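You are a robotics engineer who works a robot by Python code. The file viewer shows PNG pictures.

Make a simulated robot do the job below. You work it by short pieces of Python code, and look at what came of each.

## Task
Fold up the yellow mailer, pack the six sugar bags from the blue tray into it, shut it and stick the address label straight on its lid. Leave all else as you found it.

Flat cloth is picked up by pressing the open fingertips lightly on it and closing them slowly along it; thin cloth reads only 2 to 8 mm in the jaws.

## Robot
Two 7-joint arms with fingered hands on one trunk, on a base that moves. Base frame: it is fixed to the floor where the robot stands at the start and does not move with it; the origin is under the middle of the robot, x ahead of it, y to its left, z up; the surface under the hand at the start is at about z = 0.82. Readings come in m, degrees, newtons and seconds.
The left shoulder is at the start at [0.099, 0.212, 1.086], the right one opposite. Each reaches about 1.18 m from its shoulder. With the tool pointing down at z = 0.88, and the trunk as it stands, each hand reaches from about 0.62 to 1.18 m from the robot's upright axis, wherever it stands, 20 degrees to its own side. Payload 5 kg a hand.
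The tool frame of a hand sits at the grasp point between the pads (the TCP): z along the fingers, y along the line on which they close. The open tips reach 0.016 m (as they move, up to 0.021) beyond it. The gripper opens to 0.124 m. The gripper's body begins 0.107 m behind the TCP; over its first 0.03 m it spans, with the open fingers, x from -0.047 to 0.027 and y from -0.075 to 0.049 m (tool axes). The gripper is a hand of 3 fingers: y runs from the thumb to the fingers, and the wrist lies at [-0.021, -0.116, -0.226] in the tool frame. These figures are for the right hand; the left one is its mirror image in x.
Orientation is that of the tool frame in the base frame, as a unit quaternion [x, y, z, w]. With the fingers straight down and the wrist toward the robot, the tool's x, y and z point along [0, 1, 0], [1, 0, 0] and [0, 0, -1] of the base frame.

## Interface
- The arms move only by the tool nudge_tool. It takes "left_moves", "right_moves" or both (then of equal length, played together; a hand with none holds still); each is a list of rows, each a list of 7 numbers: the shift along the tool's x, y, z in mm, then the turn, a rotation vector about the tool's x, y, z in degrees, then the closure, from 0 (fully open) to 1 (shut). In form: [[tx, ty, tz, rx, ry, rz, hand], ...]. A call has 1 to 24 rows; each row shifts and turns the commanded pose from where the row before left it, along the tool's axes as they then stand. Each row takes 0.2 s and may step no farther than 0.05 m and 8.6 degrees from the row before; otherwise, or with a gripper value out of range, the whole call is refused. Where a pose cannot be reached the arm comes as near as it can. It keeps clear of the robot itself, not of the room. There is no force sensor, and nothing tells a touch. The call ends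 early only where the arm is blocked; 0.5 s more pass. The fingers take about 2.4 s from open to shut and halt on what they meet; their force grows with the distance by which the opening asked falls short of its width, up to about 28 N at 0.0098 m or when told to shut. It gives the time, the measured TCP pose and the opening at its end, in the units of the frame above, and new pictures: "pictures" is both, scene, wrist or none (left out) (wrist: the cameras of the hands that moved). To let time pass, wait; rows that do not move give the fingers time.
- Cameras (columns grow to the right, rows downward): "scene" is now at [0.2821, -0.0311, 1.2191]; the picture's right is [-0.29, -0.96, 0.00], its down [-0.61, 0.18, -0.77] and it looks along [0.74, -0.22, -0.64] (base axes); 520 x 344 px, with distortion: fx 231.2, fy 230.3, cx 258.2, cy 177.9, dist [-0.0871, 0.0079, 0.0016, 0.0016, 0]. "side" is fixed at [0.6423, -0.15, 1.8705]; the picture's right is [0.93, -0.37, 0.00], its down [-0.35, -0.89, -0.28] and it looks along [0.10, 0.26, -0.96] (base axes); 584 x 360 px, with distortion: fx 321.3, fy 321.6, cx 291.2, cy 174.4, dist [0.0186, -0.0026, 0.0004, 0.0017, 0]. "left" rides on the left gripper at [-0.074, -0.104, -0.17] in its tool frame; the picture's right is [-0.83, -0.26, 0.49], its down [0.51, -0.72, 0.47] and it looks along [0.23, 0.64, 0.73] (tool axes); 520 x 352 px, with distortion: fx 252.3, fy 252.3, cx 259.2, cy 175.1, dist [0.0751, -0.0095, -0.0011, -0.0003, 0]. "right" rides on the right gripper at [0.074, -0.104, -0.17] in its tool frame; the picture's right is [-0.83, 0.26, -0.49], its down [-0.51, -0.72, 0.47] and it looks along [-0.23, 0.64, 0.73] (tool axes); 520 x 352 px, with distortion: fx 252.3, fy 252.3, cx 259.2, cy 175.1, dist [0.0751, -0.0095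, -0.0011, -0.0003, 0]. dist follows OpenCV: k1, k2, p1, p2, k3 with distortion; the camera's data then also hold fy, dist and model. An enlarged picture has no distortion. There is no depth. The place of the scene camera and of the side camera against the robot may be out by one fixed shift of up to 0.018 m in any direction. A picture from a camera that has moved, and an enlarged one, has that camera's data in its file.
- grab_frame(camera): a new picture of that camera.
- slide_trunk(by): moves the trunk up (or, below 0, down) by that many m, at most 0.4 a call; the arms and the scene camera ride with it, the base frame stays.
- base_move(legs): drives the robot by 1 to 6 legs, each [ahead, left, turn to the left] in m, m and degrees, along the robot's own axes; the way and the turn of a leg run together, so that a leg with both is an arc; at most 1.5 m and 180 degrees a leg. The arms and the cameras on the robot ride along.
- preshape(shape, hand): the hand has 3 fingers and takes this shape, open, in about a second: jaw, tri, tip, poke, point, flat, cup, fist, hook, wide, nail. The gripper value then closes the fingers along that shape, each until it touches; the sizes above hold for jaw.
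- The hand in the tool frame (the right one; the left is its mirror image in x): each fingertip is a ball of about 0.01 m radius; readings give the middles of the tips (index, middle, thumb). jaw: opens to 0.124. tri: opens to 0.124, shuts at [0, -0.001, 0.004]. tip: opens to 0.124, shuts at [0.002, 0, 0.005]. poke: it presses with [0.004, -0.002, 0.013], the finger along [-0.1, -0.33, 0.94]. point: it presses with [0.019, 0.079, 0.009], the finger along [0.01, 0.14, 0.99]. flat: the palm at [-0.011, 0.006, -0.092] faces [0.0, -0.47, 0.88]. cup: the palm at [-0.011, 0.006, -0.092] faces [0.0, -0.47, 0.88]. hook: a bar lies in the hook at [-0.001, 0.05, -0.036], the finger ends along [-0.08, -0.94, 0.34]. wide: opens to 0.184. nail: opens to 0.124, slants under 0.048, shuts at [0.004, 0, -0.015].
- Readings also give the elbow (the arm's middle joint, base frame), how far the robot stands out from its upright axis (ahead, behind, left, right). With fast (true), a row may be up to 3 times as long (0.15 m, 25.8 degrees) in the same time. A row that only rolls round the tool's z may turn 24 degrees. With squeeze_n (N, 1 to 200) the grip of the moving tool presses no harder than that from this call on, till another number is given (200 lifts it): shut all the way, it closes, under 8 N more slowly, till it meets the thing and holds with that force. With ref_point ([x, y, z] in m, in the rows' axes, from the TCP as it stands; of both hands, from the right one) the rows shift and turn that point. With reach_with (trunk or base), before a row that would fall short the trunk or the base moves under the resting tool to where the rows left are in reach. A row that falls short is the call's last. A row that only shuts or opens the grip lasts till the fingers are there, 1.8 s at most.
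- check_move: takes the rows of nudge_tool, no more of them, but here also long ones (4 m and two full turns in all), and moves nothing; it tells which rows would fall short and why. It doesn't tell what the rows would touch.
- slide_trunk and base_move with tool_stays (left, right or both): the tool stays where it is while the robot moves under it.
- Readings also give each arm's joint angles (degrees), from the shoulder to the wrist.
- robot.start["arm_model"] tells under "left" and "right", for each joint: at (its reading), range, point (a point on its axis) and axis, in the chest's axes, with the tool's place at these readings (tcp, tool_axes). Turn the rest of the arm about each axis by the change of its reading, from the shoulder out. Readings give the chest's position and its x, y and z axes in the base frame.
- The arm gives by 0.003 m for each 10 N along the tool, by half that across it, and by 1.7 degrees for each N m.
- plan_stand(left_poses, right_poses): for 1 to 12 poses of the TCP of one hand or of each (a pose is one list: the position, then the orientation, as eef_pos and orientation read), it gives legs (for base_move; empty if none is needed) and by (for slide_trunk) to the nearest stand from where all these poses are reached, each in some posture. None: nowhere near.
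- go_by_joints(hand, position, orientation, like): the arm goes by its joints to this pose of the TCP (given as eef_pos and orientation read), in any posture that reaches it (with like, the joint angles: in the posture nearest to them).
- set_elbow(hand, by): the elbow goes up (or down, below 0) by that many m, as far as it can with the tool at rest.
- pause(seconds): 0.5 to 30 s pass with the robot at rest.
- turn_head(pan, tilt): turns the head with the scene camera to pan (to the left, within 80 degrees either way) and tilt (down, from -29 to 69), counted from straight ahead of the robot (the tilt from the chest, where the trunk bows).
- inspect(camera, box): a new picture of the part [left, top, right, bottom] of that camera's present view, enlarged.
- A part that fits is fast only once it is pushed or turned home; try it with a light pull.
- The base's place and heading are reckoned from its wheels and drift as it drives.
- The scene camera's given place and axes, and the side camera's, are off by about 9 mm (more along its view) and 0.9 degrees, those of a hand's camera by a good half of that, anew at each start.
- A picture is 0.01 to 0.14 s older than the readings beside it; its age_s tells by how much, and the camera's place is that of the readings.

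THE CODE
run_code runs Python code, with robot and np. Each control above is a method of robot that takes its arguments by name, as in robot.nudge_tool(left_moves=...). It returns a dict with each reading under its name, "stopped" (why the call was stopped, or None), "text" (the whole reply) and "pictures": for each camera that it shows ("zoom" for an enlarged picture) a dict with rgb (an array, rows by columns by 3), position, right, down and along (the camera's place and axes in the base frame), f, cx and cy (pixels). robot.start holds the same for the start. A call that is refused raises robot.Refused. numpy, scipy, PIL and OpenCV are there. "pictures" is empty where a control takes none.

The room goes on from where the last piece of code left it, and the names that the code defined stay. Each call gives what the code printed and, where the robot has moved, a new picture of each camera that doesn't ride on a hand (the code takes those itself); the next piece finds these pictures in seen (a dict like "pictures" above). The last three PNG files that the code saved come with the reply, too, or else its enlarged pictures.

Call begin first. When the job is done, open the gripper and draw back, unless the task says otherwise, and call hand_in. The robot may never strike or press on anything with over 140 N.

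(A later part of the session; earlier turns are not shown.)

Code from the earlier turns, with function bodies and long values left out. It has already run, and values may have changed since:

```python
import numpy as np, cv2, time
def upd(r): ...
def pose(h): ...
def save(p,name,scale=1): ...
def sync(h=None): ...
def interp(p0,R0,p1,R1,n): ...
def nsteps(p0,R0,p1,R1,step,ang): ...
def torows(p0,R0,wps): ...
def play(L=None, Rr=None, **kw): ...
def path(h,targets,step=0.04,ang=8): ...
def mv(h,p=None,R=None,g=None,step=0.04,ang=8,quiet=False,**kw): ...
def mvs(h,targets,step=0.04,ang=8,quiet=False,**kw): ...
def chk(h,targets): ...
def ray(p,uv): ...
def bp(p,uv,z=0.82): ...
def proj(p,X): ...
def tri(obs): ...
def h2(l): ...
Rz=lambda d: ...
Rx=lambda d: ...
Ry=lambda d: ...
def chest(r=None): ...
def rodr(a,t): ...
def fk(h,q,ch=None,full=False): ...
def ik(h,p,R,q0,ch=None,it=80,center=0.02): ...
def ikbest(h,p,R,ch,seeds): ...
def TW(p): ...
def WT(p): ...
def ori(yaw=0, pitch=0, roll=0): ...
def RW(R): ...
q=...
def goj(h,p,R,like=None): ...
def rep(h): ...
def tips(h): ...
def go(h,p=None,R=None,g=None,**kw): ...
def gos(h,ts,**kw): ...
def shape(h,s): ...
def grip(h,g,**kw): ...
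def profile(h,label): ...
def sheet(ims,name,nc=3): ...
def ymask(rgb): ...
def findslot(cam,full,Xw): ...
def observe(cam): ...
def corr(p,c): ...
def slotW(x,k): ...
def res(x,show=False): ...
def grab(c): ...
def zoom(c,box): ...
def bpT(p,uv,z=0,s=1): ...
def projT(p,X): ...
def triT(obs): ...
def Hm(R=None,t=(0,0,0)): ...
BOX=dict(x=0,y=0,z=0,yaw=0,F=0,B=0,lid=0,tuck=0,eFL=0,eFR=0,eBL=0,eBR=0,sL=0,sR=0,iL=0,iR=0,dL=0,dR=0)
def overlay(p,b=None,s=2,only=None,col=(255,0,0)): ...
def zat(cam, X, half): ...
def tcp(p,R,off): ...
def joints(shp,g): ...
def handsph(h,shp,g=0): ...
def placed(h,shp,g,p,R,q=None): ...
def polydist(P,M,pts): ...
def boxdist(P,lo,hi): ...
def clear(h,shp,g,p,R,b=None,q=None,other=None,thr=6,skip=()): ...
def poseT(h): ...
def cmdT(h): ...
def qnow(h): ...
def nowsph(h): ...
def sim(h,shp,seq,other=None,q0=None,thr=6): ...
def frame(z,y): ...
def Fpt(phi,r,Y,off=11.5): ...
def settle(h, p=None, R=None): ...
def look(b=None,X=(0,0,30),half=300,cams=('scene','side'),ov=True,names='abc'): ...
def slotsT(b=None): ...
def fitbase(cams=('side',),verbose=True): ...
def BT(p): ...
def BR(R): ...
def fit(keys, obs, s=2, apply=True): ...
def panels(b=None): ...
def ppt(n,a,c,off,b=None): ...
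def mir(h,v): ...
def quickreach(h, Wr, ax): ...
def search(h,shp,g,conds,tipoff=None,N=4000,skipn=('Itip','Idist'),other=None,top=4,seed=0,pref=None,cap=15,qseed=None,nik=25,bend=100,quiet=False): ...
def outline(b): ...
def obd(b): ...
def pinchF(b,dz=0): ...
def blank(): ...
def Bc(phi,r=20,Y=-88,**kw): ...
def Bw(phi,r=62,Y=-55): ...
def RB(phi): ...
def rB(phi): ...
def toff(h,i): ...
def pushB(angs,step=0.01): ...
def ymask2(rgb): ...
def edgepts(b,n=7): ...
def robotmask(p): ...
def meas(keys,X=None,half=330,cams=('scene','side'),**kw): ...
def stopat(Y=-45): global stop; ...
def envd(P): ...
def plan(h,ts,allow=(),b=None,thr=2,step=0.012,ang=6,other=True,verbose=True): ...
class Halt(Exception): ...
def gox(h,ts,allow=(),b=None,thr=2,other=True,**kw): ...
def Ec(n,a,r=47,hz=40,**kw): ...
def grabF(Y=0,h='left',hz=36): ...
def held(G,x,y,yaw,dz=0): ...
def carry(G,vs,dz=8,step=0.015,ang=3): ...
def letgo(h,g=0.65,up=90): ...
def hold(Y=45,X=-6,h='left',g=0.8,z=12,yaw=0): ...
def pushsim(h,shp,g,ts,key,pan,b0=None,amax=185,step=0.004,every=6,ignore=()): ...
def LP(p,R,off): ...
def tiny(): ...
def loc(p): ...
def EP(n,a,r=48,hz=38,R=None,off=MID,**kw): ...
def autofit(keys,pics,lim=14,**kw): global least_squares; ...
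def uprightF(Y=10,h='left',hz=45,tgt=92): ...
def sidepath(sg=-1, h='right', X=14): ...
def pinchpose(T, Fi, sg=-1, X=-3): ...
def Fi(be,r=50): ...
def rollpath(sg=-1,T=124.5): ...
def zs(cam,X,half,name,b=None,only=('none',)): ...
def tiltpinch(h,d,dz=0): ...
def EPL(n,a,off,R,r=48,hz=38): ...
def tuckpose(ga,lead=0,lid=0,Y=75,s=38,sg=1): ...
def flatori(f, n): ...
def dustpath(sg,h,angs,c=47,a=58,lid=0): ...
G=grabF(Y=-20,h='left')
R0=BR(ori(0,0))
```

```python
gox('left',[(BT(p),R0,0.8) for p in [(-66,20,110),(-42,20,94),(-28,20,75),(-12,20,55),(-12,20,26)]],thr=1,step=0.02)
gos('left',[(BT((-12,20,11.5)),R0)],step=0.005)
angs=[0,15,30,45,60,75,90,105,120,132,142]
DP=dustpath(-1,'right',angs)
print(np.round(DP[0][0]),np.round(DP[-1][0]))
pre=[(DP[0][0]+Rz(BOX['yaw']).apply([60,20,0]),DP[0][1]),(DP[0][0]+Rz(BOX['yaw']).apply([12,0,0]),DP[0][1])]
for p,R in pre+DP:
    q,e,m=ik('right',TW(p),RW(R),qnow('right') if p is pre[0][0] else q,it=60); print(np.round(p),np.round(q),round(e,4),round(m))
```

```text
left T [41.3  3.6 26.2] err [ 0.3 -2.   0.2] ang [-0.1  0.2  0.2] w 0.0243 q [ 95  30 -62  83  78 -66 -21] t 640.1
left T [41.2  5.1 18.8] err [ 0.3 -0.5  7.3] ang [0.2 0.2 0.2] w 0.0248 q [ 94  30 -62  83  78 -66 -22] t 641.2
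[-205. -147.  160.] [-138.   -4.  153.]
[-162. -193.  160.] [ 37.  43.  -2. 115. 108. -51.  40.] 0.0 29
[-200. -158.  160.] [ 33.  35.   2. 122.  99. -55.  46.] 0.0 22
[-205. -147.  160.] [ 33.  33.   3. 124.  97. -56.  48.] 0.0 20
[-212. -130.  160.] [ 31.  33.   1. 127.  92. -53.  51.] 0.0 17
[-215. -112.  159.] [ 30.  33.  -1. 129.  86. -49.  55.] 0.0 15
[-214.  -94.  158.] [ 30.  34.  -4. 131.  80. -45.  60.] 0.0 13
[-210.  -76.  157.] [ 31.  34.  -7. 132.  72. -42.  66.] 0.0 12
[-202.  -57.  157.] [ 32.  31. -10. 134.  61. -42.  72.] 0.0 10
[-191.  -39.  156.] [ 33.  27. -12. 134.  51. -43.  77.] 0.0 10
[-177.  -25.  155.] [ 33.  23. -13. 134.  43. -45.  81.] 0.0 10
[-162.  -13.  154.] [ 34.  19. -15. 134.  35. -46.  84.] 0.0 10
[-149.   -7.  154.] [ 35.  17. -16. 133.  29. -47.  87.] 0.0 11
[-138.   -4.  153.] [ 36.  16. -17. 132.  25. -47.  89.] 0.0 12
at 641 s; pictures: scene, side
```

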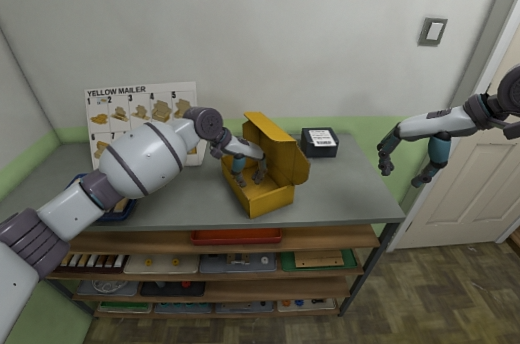

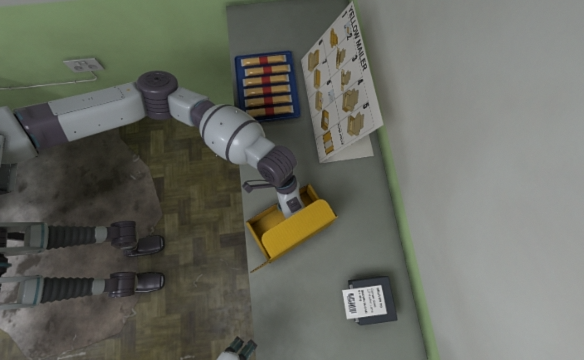

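```python
shape('right','flat')
a=pushsim('right','flat',0,pre+DP,'dR',['dR'])
print(plan('right',[(p,R) for p,R in pre]))
print(plan('right',[(p,R) for p,R in pre+DP],allow=['dR']))
```

```text
dR 0 Mtip 11 {}
   dR 2 Mtip 0 {}
   dR 17 Mtip 0 {}
   dR 32 Mtip 0 {}
   dR 46 Mtip -0 {}
   dR 61 Mtip 0 {}
   dR 76 Mtip 0 {}
   dR 90 Mtip 0 {}
   dR 105 Mtip 0 {}
   dR 119 Mtip -0 {}
   dR 131 Mtip 0 {}
   dR 141 Mtip 0 {}
right plan: n=21 ok | near 
True
right plan: n=41 ok | near dR-Mdist -11@23
True
at 642 s; pictures: scene, side
```

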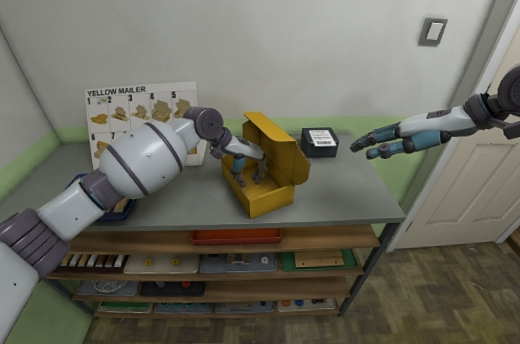

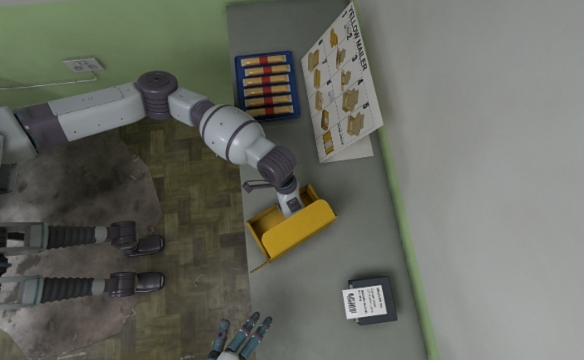

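```python
gox('right',[pre[0]]); settle('right'); gox('right',[pre[1]],step=0.02)
gos('right',DP[:7],step=0.012,ang=4)
V=look({**BOX,'dR':90},BT([30,-60,120]),200,['scene','side'])
```

```text
right T [-162.3 -194.   160.6] err [-0.3 -1.1  0.4] ang [ 0.1 -0.6  0. ] w 0.0001 q [ 50  68 -32 115 146 -28  13] t 645.9
right T [-198.7 -155.6  160. ] err [ 1.5  1.9 -0.2] ang [-0.   0.4 -0. ] w 0.0001 q [ 48  69 -33 122 142 -22  17] t 648.0
right T [-190.   -40.4  155.6] err [ 1.2 -1.3 -0.2] ang [ 0.2  0.5 -0.8] w 0.0001 q [ 96  65 -93 134 147  28  13] t 651.4
at 651 s; pictures: scene, side, a.png, b.png
```

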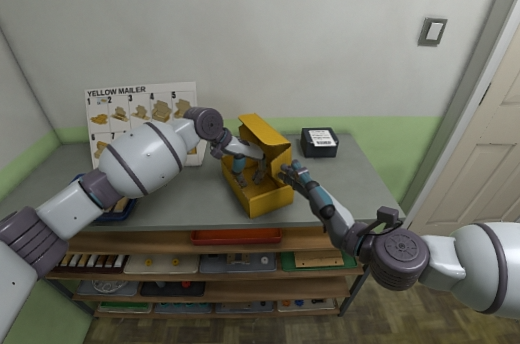

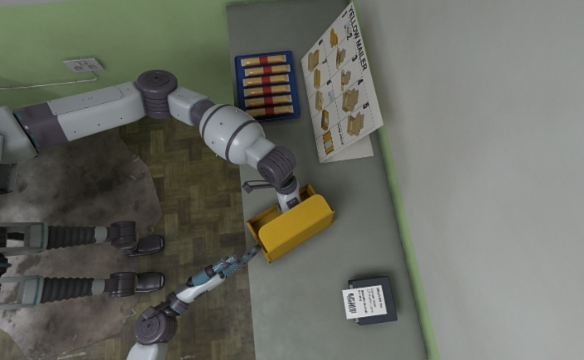

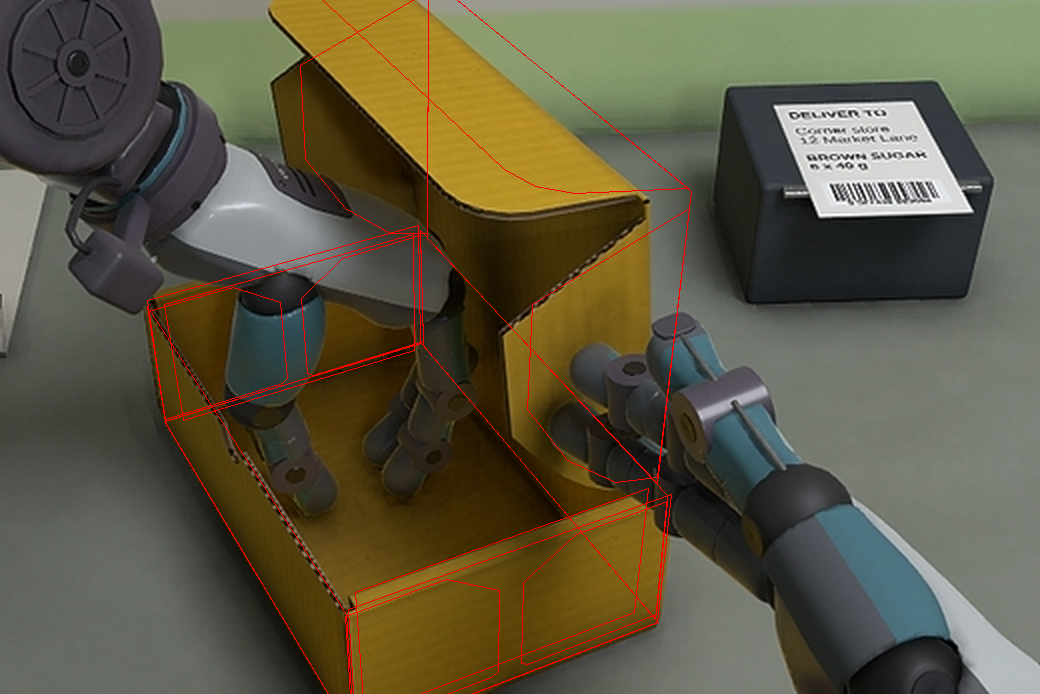

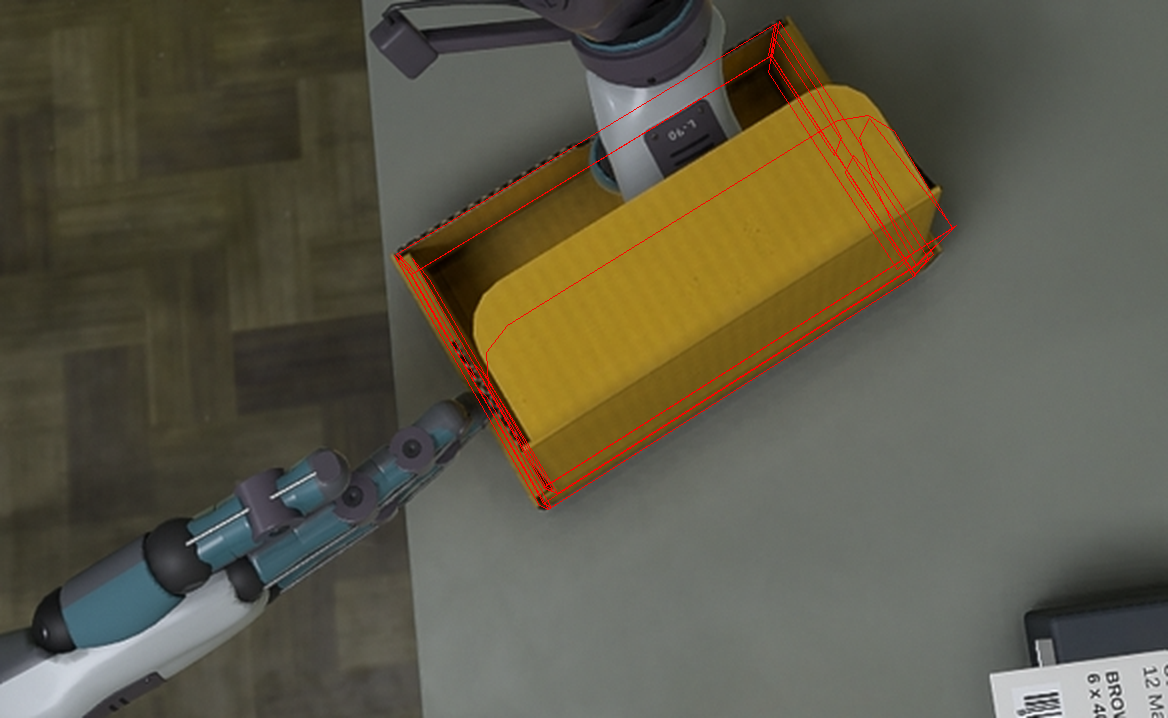

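```python
BOX.update(dR=90,lid=8)
meas(['x','y','yaw','lid','dR','tuck'],BT([30,-40,120]),200,['scene','side'])
print(np.round([loc(t) for t in tips('right')]))
```

```text
x=28.7(0.4) y=-13.1(0.3) yaw=-65.3(0.1) lid=5.6(0.1) dR=90.0(66.6) tuck=77.5(1.6) med res 0.96 n 321
[[  24. -125.  160.]
 [  22. -115.  129.]
 [  19. -177.  202.]]
at 651 s; pictures: a.png, b.png
```

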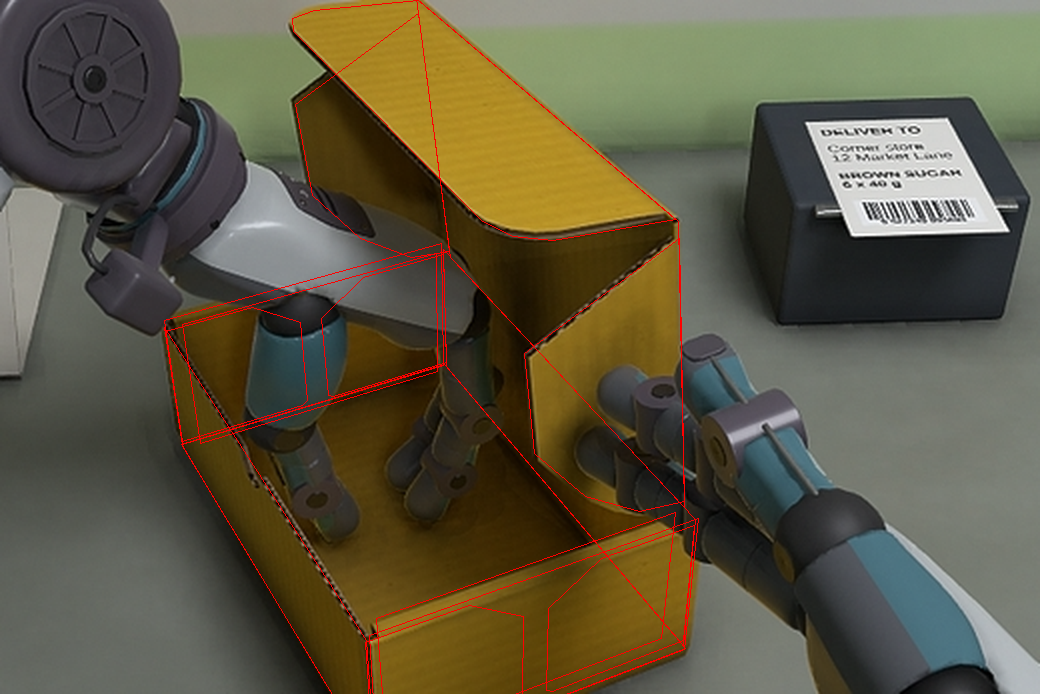

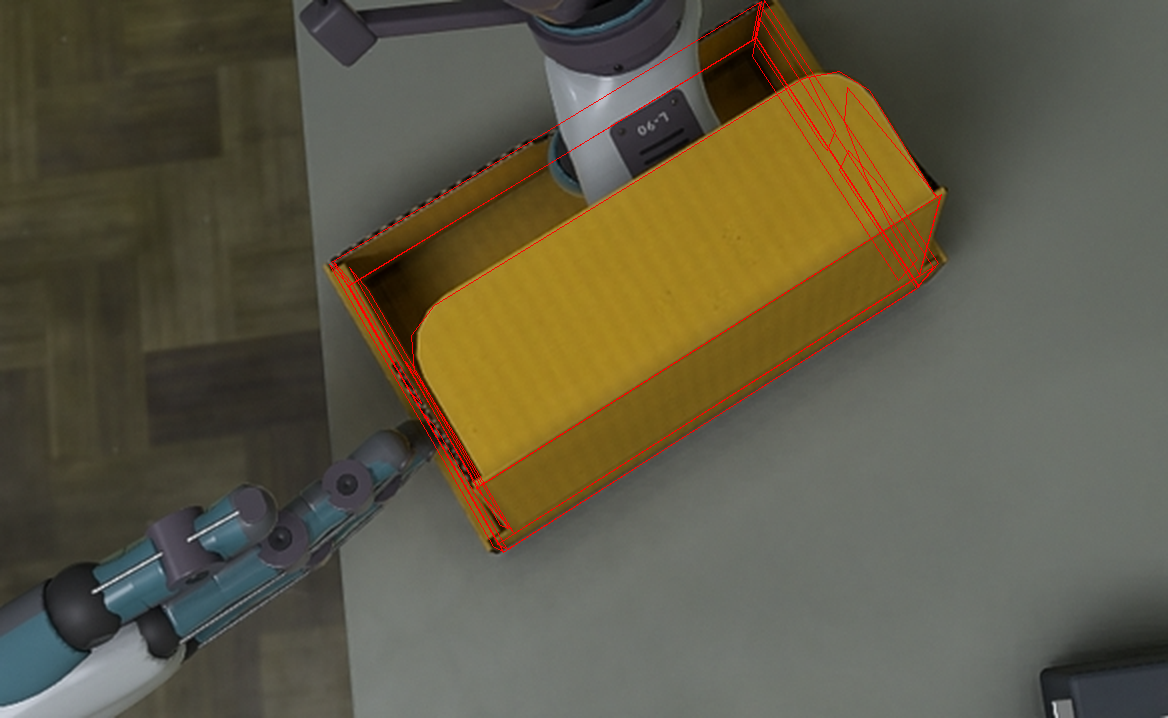

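```python
DP2=dustpath(-1,'right',[105,120,132,142],lid=2)
gos('right',DP2,step=0.01,ang=4)
BOX.update(dR=140,lid=3)
meas(['x','y','yaw','lid','dR'],BT([30,-40,120]),200,['scene','side'])
print(np.round([loc(t) for t in tips('right')]))
```

```text
right T [-136.8   -0.7  152.9] err [1.2 0.8 1.1] ang [-0.   0.3 -0.4] w 0.0001 q [ 98  54 -94 132 156  47   5] t 653.7
x=28.4(0.4) y=-12.5(0.4) yaw=-65.5(0.2) lid=-2.3(0.2) dR=140.0(66.6) med res 1.33 n 307
[[  26.  -81.  161.]
 [  29.  -72.  129.]
 [  10. -131.  202.]]
at 654 s; pictures: scene, side, a.png, b.png
```

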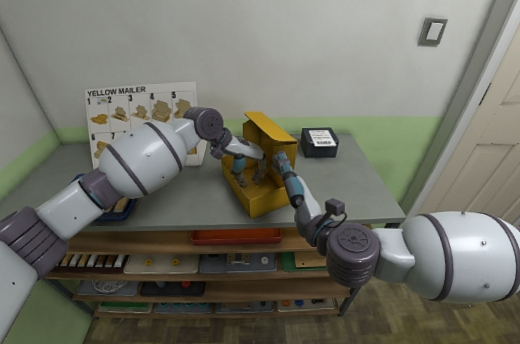

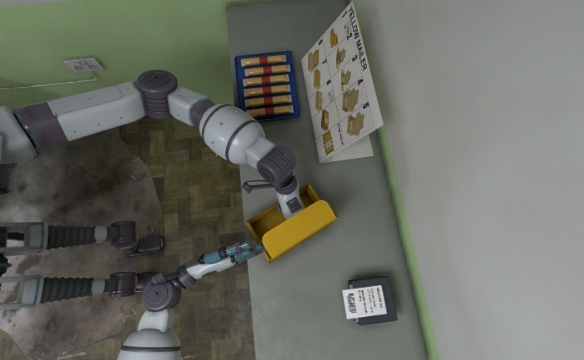

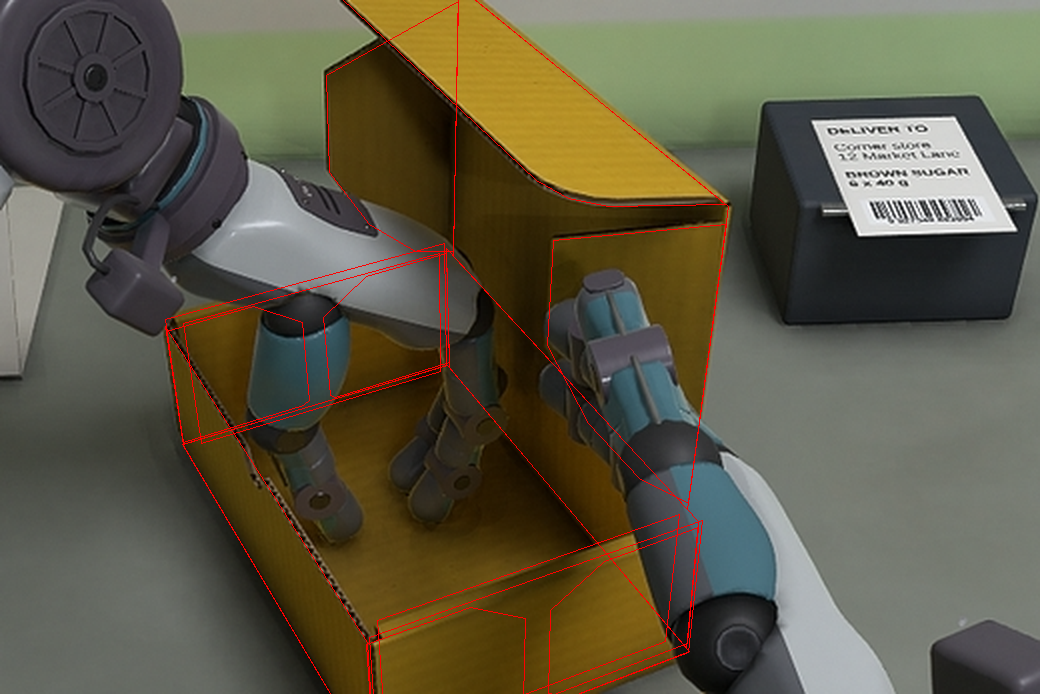

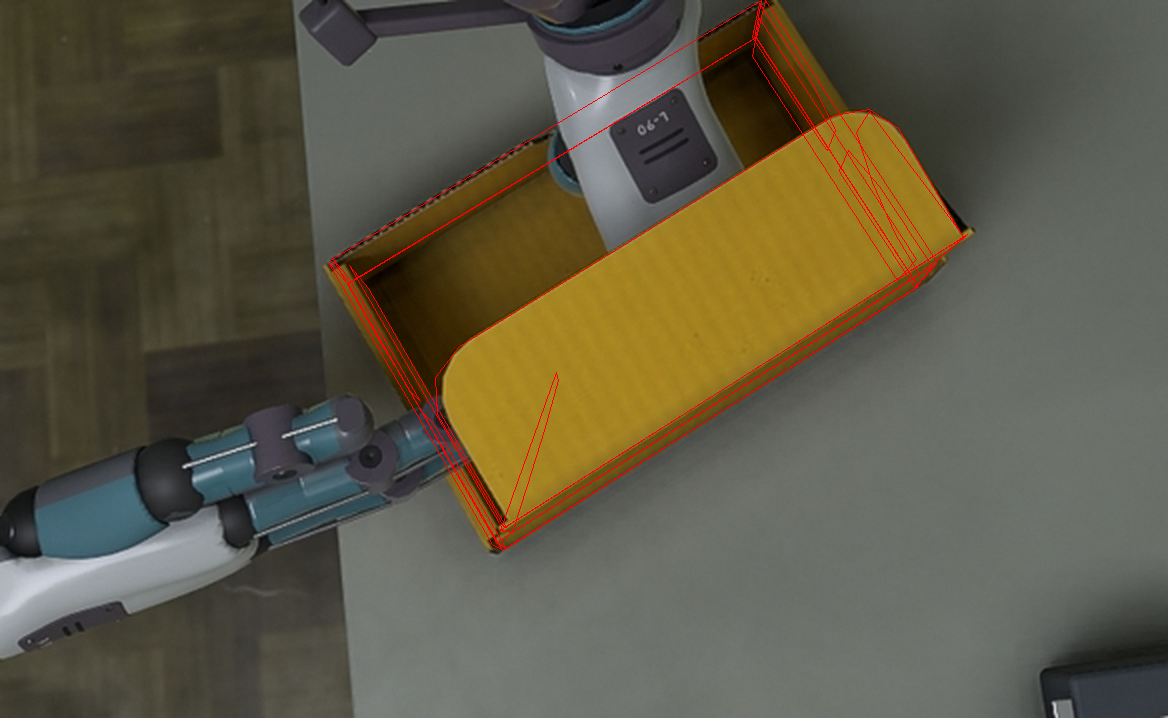

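```python
gos('right',dustpath(-1,'right',[147],lid=0),step=0.006,ang=4)
gos('right',dustpath(-1,'right',[125,105,85,72],lid=-1),step=0.012,ang=4)
BOX.update(dR=92,lid=-1)
print(np.round([loc(t) for t in tips('right')]))
gos('right',[(cmdT('right')[0]+Rz(BOX['yaw']).apply([0,-35,0]),cmdT('right')[1])],step=0.015)
meas(['x','y','yaw','lid','dR','dL'],BT([30,-40,120]),200,['scene','side'])
```

```text
right T [-132.1   -3.1  152.8] err [ 1.2  0.4 -0.4] ang [ 0.   0.4 -0.3] w 0.0001 q [ 98  54 -94 132 156  47   5] t 654.4
right T [-203.2  -57.4  157.7] err [0.1 1.9 0.2] ang [-0.   0.3 -0.2] w 0.0001 q [ 91  69 -88 134 142  18  18] t 657.0
[[  27. -137.  162.]
 [  28. -128.  130.]
 [  28. -189.  204.]]
right T [-234.8  -72.5  157.5] err [0.3 1.3 0. ] ang [-0.1  0.2 -0.5] w 0.0001 q [ 88  73 -86 137 138  18  20] t 658.0
x=27.7(0.3) y=-14.0(0.2) yaw=-65.4(0.1) lid=-5.9(0.1) dR=92.0(66.6) dL=91.3(1.2) med res 0.63 n 293
at 658 s; pictures: scene, side, a.png, b.png
```

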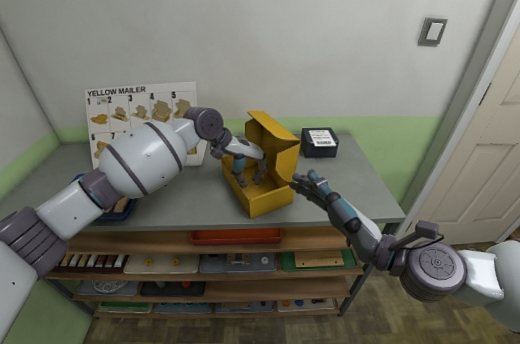

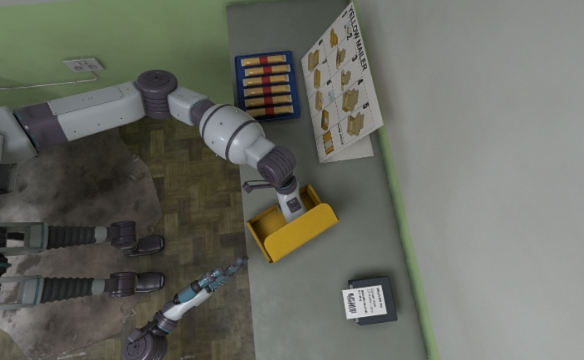

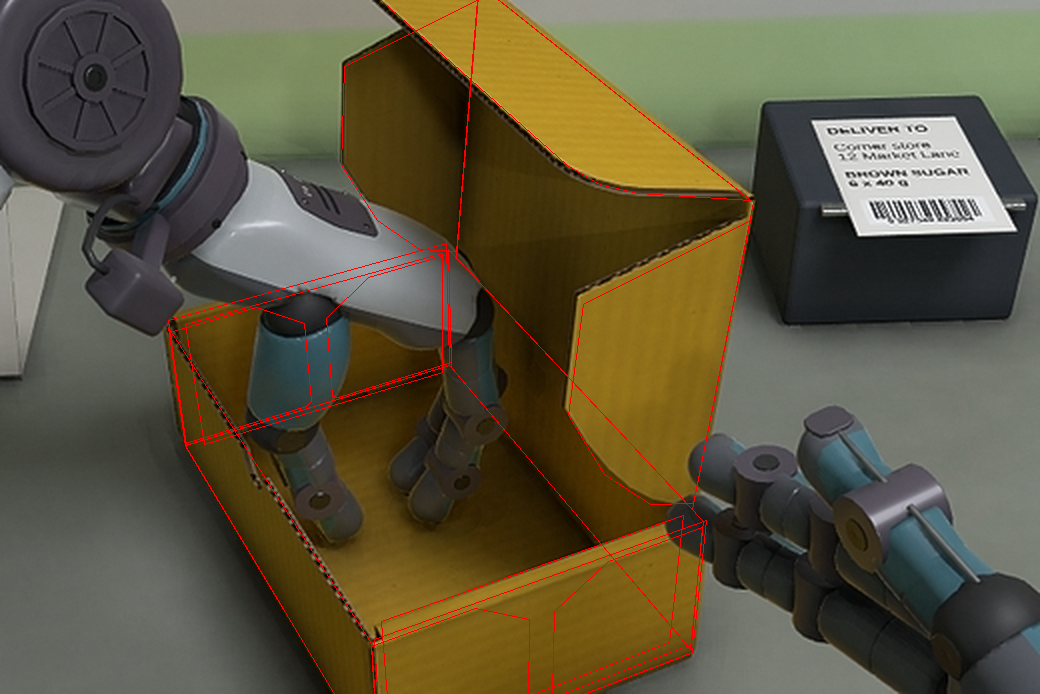

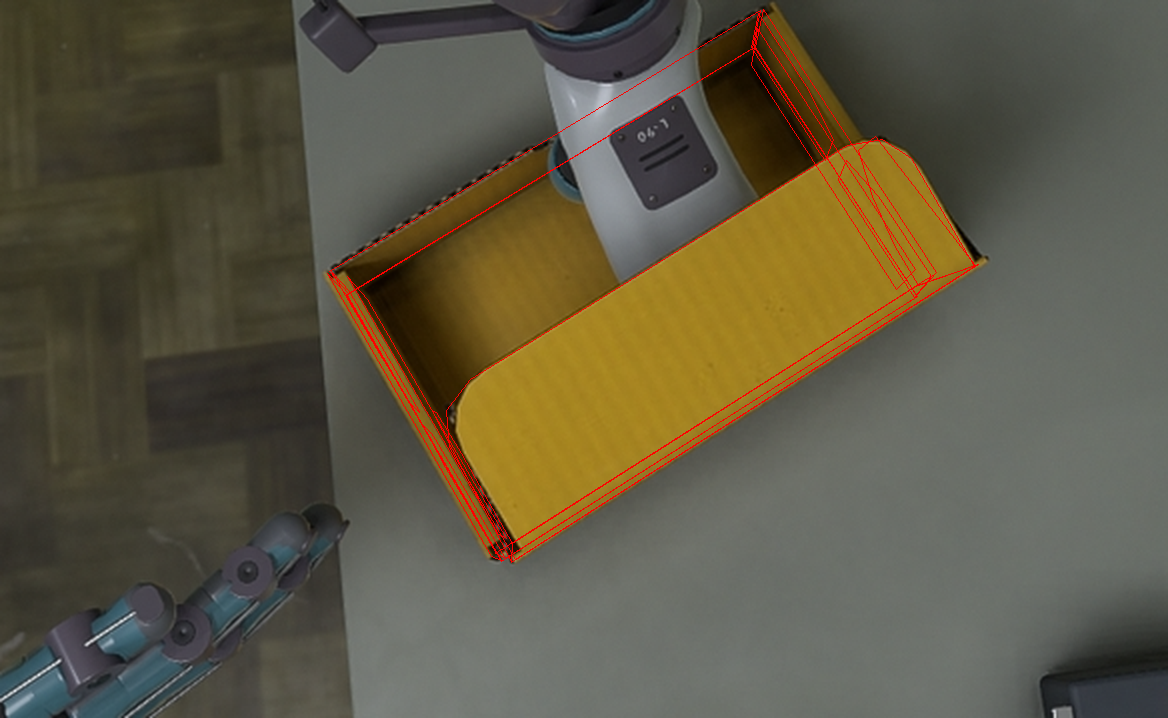

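```python
BOX['dR']=94
p,R=cmdT('right')
gox('right',[(p+[10,-120,20],R)])
r=goj('right',[-150,-340,190],ori(45,0)); rep('right'); shape('right','jaw')
gos('left',[(BT((-12,20,30)),R0)],step=0.012); settle('left')
gox('left',[(BT(p),R0,0.8) for p in [(-12,20,55),(-28,20,75),(-42,20,94),(-70,20,115)]],thr=1,step=0.02)
gox('left',[([-150,200,150],ori(-55,0))])
pa=zat('side',[10,500,20],190); pb=zat('scene',[10,500,20],170)
save(pa,'a.png'); save(pb,'b.png')
```

```text
right T [-225.2 -192.7  175. ] err [-0.1  1.2 -2.5] ang [-0.1  0.2 -0.4] w 0.0001 q [ 73  86 -68 132  66  10  97] t 659.4
like [ 84.  73. -40. 117.  91. -71.  -5.] 3.582774780278632e-16 26.51299194380526
right T [-150.6 -340.   189.6] err [0. 0. 0.] ang [0. 0. 0.] w 0.0001 q [ 85  73 -40 118  91 -71  -5] t 662.6
left T [41.4  2.9 30.8] err [ 0.5 -2.3  0.8] ang [0.1 0.1 0.1] w 0.0254 q [ 96  30 -62  84  79 -66 -21] t 664.5
left T [ 16.2  59.2 112.7] err [-0.6  1.3 -2.3] ang [0.1 0.1 0.1] w 0.0254 q [ 98  37 -59  91  83 -72 -19] t 667.9
left T [-150.2  201.9  149.2] err [-0.2  1.9 -0.8] ang [0.4 0.  0.1] w 0.0255 q [ 91  65 -52 120  87 -68  -5] t 670.7
at 671 s; pictures: scene, side, a.png, b.png
```

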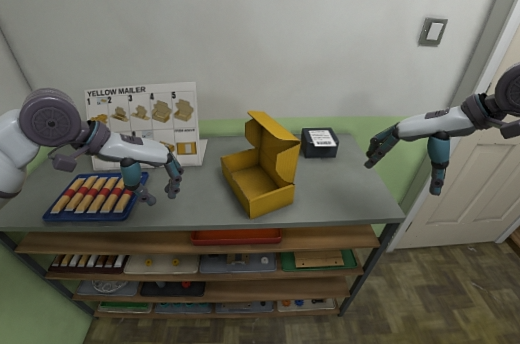

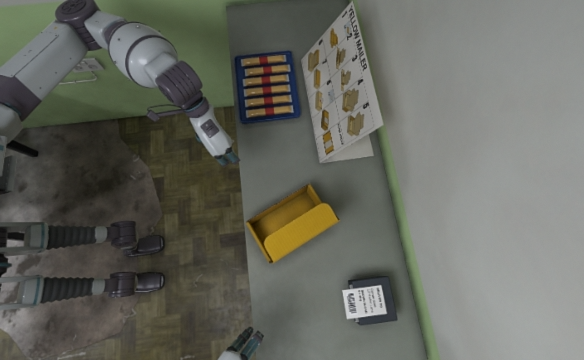

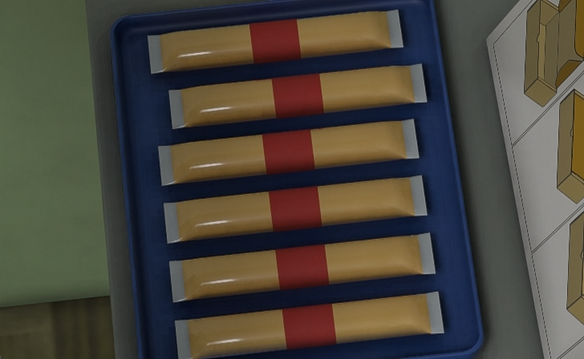

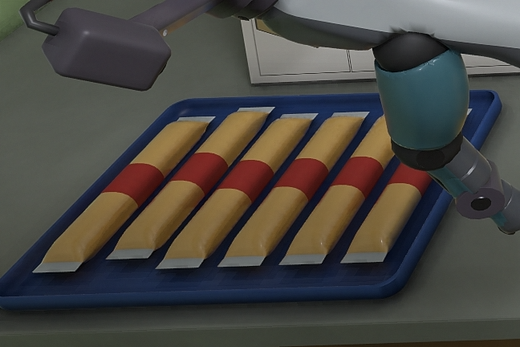

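```python
gox('left',[([-160,140,130],ori(-45,0))])
pa=zat('side',[10,500,10],260); pb=zat('scene',[10,500,10],200)
from PIL import Image
def big(p,n,s=2): 
    im=Image.fromarray(p['rgb']); im.resize((im.width*s,im.height*s),Image.BICUBIC).save(n)
big(pa,'a.png'); big(pb,'b.png')
```

```text
left T [-161.6  139.9  127.9] err [-1.6 -0.1 -2.1] ang [ 0.1 -0.2  0.1] w 0.0255 q [ 90  59 -55 126  72 -70  16] t 674.5
at 675 s; pictures: scene, side, a.png, b.png
```

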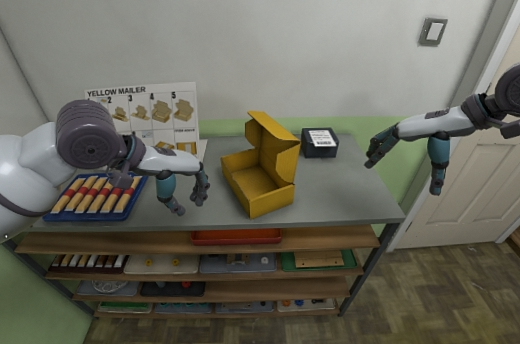

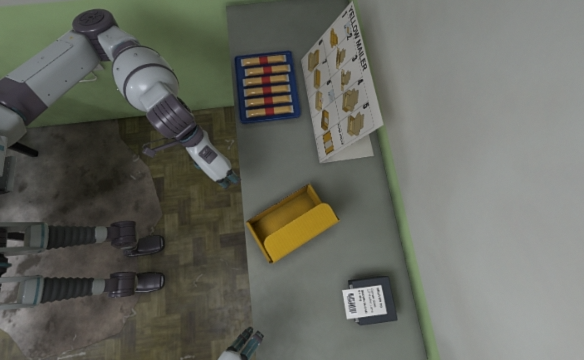

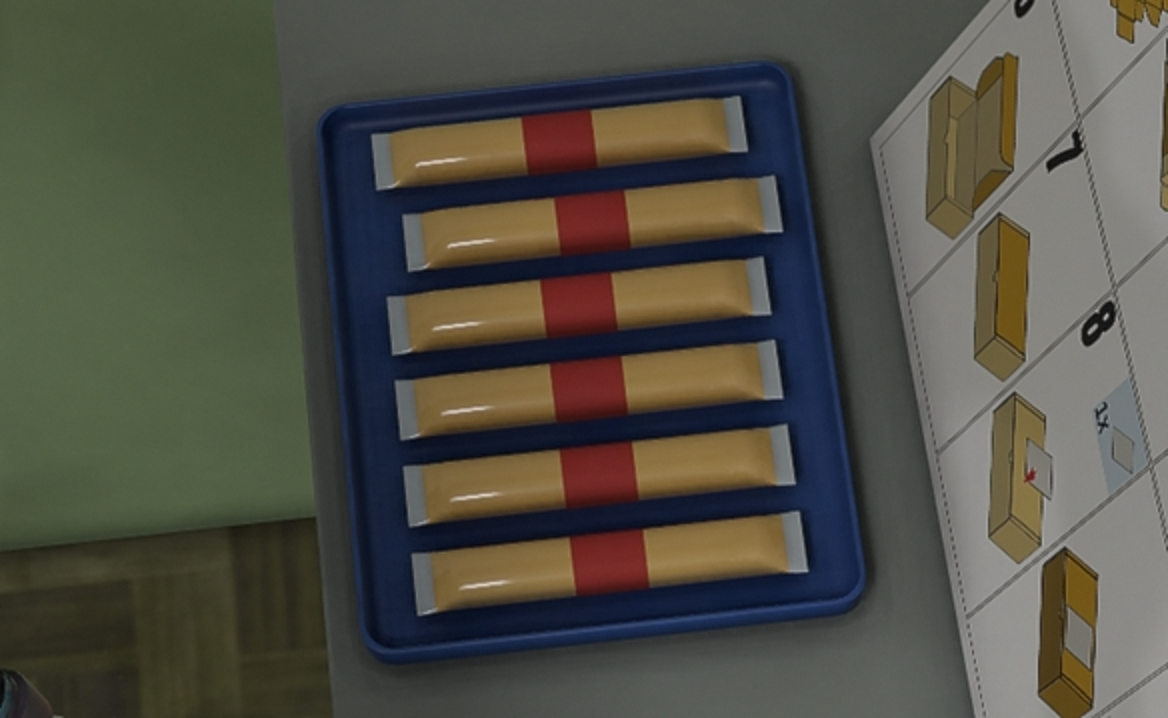

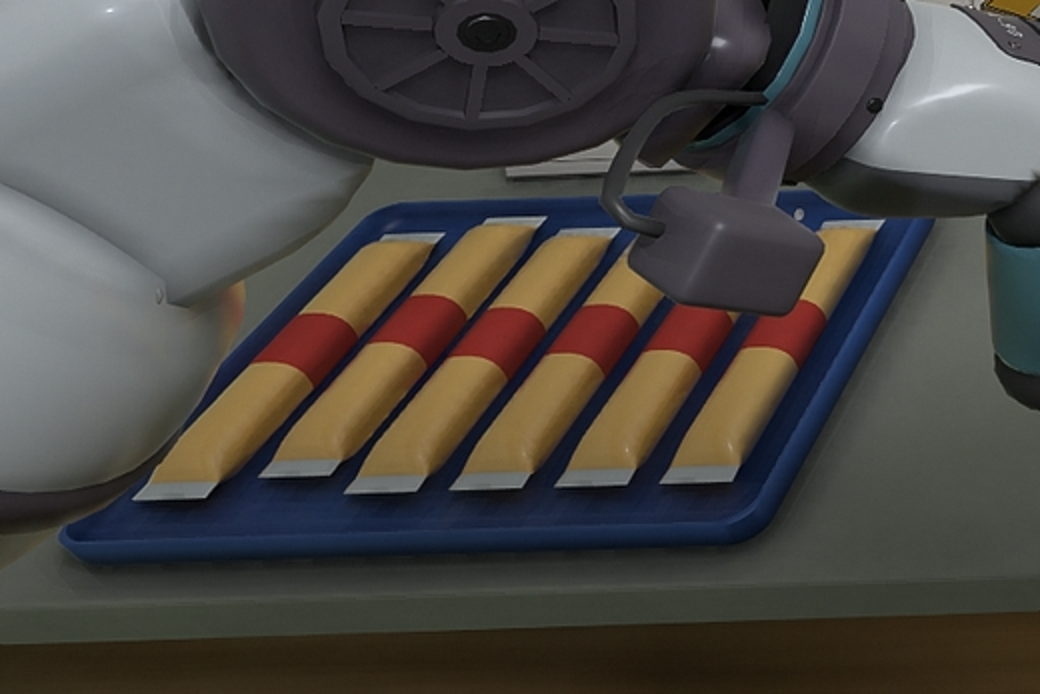

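```python
def tr(a,b): return triT([(pa,np.array(a)/2),(pb,np.array(b)/2)])
# near seal corners: (far-Y corner, near-Y corner)
A=[((372,135),(376,191)),((404,214),(409,271)),((387,297),(392,355)),((395,381),(401,440)),((404,467),(410,527)),((412,554),(418,615))]
B_=[((133,499),(207,498)),((258,477),(332,475)),((345,493),(417,491)),((450,490),(523,488)),((554,487),(627,485)),((660,484),(734,481))]
for a,b in zip(A,B_): print(tr(a[0],b[0]),tr(a[1],b[1]))
F=[((739,96),(747,151)),((775,176),(782,232)),((764,256),(771,314)),((775,339),(783,398)),((788,424),(795,484)),((800,511),(808,572))]
print('far'); print(tr(F[1][0],(487,217)),tr(F[1][1],(547,216)),tr(F[5][1],(885,220)))
print('red'); print(tr((572,567),(772,347)),tr((523,145),(283,362)))
BAG=[]
for a,f in zip(A,F):
    n=np.mean([bpT(pa,u,10,2) for u in a],0); ff=np.mean([bpT(pa,u,10,2) for u in f],0); c=(n+ff)/2
    print(np.round(c,1),'len %.1f'%np.linalg.norm(ff-n),'yaw %.1f'%np.degrees(np.arctan2(*(ff-n)[[1,0]])),'w %.1f'%np.linalg.norm(bpT(pa,a[0],10,2)-bpT(pa,a[1],10,2))); BAG.append(c)
print('tray',[np.round(bpT(pa,u,14,2)) for u in [(600,628),(600,620),(560,72),(345,400),(828,330)]])
print(tr((368,640),(735,522)))
```

```text
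(array([-76.5, 627.7,  12.7]), array([0.2, 0.2])) (array([-77. , 597.6,  12.6]), array([0.5, 0.6]))
(array([-65.6, 584.6,  11.9]), array([0.2, 0.3])) (array([-65.7, 554.3,  12. ]), array([0.6, 0.8]))
(array([-76.6, 541.8,  12.6]), array([0.6, 0.7])) (array([-76.9, 512. ,  12.8]), array([0.5, 0.5]))
(array([-76.7, 498.9,  12.6]), array([0.5, 0.6])) (array([-76.5, 469.3,  12.3]), array([0.5, 0.6]))
(array([-76.5, 456.2,  12.2]), array([0.1, 0.1])) (array([-76.4, 426.7,  12. ]), array([0.2, 0.2]))
(array([-76.6, 413.2,  12.2]), array([0.4, 0.5])) (array([-76.4, 383.2,  12.5]), array([0.8, 0.9]))
far
(array([103.4, 583.1,  14. ]), array([0.3, 0.4])) (array([102.9, 553.4,  13.9]), array([0.2, 0.3])) (array([ 92.8, 383.3,  13.1]), array([0. , 0.1]))
red
(array([ -8.1, 392.2,  23.6]), array([0.5, 0.5])) (array([ -8.2, 605.5,  23.6]), array([0.5, 0.6]))
[  7.8 615.1  10. ] len 169.8 yaw 0.1 w 30.0
[ 18.8 571.   10. ] len 169.5 yaw -0.2 w 30.0
[  8.1 529.2  10. ] len 170.5 yaw 0.1 w 29.9
[  8.1 486.1  10. ] len 170.1 yaw 0.1 w 29.8
[  8.3 442.9  10. ] len 169.9 yaw 0.1 w 29.7
[  8.2 399.9  10. ] len 170.1 yaw -0.1 w 29.5
tray [array([  1., 367.,  14.]), array([  1., 371.,  14.]), array([ 12., 650.,  14.]), array([-99., 492.,  14.]), array([117., 500.,  14.])]
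(array([-98.6, 373.5,  12.6]), array([1.3, 1.6]))
at 675 s; pictures: none, as the robot has not moved
```

```python
BAG=[np.array([8.2,y,12.6]) for y in (398.2,441.4,484.1,526.9,569.4,612.6)]; BAG[4][0]=18.8
for g in (0.83,0.76,0.70):
    N,P,Rr=placed('left','jaw',g,np.array([0,0,18.]),ori(0,0))
    print('g',g,[(str(n),np.round(p).astype(int).tolist(),round(r)) for n,p,r in zip(N,P,Rr) if p[2]<60])
def clr(h,g,pl,Rl,b=None,shp='jaw'):
    N,P,Rr=placed(h,shp,g,BT(pl),BR(Rl)); out={}
    for n,v in panels(b).items():
        d=polydist(P,*v)-Rr; out[n]=(round(float(d.min()),1),str(N[d.argmin()]))
    return sorted(out.items(),key=lambda k:k[1][0])
for pitch in (-10,0,10,20):
    for z in (19,40):
        ok=[X for X in range(-50,45,3) if [c for c in clr('left',0.7,[X,0,z],ori(0,pitch)) if c[0]!='base'][0][1][0]>1.5]
        print(pitch,z,ok[:1],ok[-1:], [c for c in clr('left',0.7,[ok[-1]+3,0,z],ori(0,pitch)) if c[0]!='base'][:1] if ok else '')
print(list(panels().keys()))
```

```text
g 0.83 [('Iprox', [38, -11, 56], 12), ('Imid', [38, -11, 56], 11), ('Imid', [35, -11, 48], 11), ('Imid', [33, -10, 41], 11), ('Imid', [30, -10, 33], 11), ('Imid', [27, -9, 25], 11), ('Idist', [27, -9, 25], 10), ('Idist', [23, -9, 19], 10), ('Itip', [18, -8, 13], 10), ('Mprox', [53, 18, 57], 12), ('Mmid', [53, 18, 57], 11), ('Mmid', [49, 18, 51], 11), ('Mmid', [45, 18, 45], 11), ('Mmid', [40, 17, 39], 11), ('Mmid', [36, 17, 33], 11), ('Mmid', [32, 17, 28], 11), ('Mdist', [32, 17, 28], 10), ('Mdist', [25, 16, 20], 10), ('Mtip', [18, 16, 13], 10), ('Tprox', [-36, -3, 53], 12), ('Tprox', [-35, -3, 45], 12), ('Tprox', [-35, -2, 37], 12), ('Tdist', [-35, -2, 37], 11), ('Tdist', [-30, -1, 29], 11), ('Tdist', [-25, -1, 22], 10), ('Ttip', [-20, 0, 14], 10)]
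g 0.76 [('Iprox', [42, -11, 56], 12), ('Imid', [42, -11, 56], 11), ('Imid', [40, -11, 48], 11), ('Imid', [37, -10, 40], 11), ('Imid', [35, -10, 33], 11), ('Imid', [32, -10, 25], 11), ('Idist', [32, -10, 25], 10), ('Idist', [27, -9, 19], 10), ('Itip', [23, -8, 13], 10), ('Mprox', [57, 18, 58], 12), ('Mmid', [57, 18, 58], 11), ('Mmid', [53, 18, 52], 11), ('Mmid', [49, 18, 46], 11), ('Mmid', [45, 17, 40], 11), ('Mmid', [41, 17, 34], 11), ('Mmid', [37, 17, 27], 11), ('Mdist', [37, 17, 27], 10), ('Mdist', [30, 16, 20], 10), ('Mtip', [23, 15, 13], 10), ('Tprox', [-38, -3, 53], 12), ('Tprox', [-38, -3, 44], 12), ('Tprox', [-38, -2, 36], 12), ('Tdist', [-38, -2, 36], 11), ('Tdist', [-34, -1, 29], 11), ('Tdist', [-29, -1, 22], 10), ('Ttip', [-25, 0, 15], 10)]
g 0.7 [('Iprox', [46, -11, 56], 12), ('Imid', [46, -11, 56], 11), ('Imid', [43, -11, 48], 11), ('Imid', [41, -10, 40], 11), ('Imid', [39, -10, 32], 11), ('Imid', [36, -10, 24], 11), ('Idist', [36, -10, 24], 10), ('Idist', [31, -9, 19], 10), ('Itip', [27, -9, 13], 10), ('Mprox', [61, 18, 59], 12), ('Mmid', [61, 18, 59], 11), ('Mmid', [57, 18, 53], 11), ('Mmid', [53, 18, 46], 11), ('Mmid', [49, 17, 40], 11), ('Mmid', [46, 17, 34], 11), ('Mmid', [42, 17, 27], 11), ('Mdist', [42, 17, 27], 10), ('Mdist', [35, 16, 20], 10), ('Mtip', [28, 15, 13], 10), ('Tprox', [-40, -4, 57], 12), ('Tprox', [-41, -3, 50], 12), ('Tprox', [-41, -3, 43], 12), ('Tprox', [-41, -2, 36], 12), ('Tdist', [-41, -2, 36], 11), ('Tdist', [-37, -1, 29], 11), ('Tdist', [-33, -1, 22], 10), ('Ttip', [-29, 0, 15], 10)]
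-10 19 [-17] [-14] [('B', (0.4, 'Mprox'))]
-10 40 [-17] [-14] [('B', (0.2, 'Mprox'))]
0 19 [-14] [-8] [('B', (0.5, 'Mprox'))]
0 40 [-14] [-8] [('lid', (1.3, 'Mprox'))]
10 19 [-2] [1] [('B', (-0.4, 'Mprox'))]
10 40 [-8] [1] [('lid', (1.4, 'Mprox'))]
20 19 [10] [10] [('lid', (0.8, 'Mprox'))]
20 40 [1] [13] [('lid', (-0.2, 'Mprox'))]
['base', 'F', 'B', 'eFL', 'eFR', 'eBL', 'eBR', 'lid', 'tuck', 'dL', 'dR', 'sL', 'iL', 'sR', 'iR']
at 675 s; pictures: none, as the robot has not moved
```

```python
RB=ori(-90,0)
gox('left',[([-100,300,130],ori(-70,0),0.7),([5,391,90],RB,0.7)]); settle('left')
gox('left',[([5,391,45],RB,0.7)],allow=['tray']); settle('left')
print(np.round(tips('left'),1))
w=grab('left'); big(w,'a.png'); pb=zat('scene',[10,430,20],120); big(pb,'b.png')
for i in range(3): print(np.round(2*projT(w,np.array([BAG[i]+[-16,0,11],BAG[i]+[16,0,11]]))))
```

```text
left T [  7.2 391.4  87.6] err [ 2.2  0.4 -2.4] ang [-0.3  0.2  0.2] w 0.0377 q [ 96  51 -51  68 105 -93 -76] t 678.9
left T [  2.1 390.4  48.5] err [-2.9 -0.6  3.5] ang [0.  0.  0.3] w 0.0377 q [ 93  51 -52  68 105 -90 -77] t 681.3
[[ -2.7 364.   38.3]
 [ 21.7 364.3  39. ]
 [  5.3 421.9  40.5]]
[[566. 480.]
 [498. 517.]]
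[[609. 599.]
 [527. 637.]]
[[671. 771.]
 [569. 809.]]
at 683 s; pictures: scene, side, a.png, b.png
```

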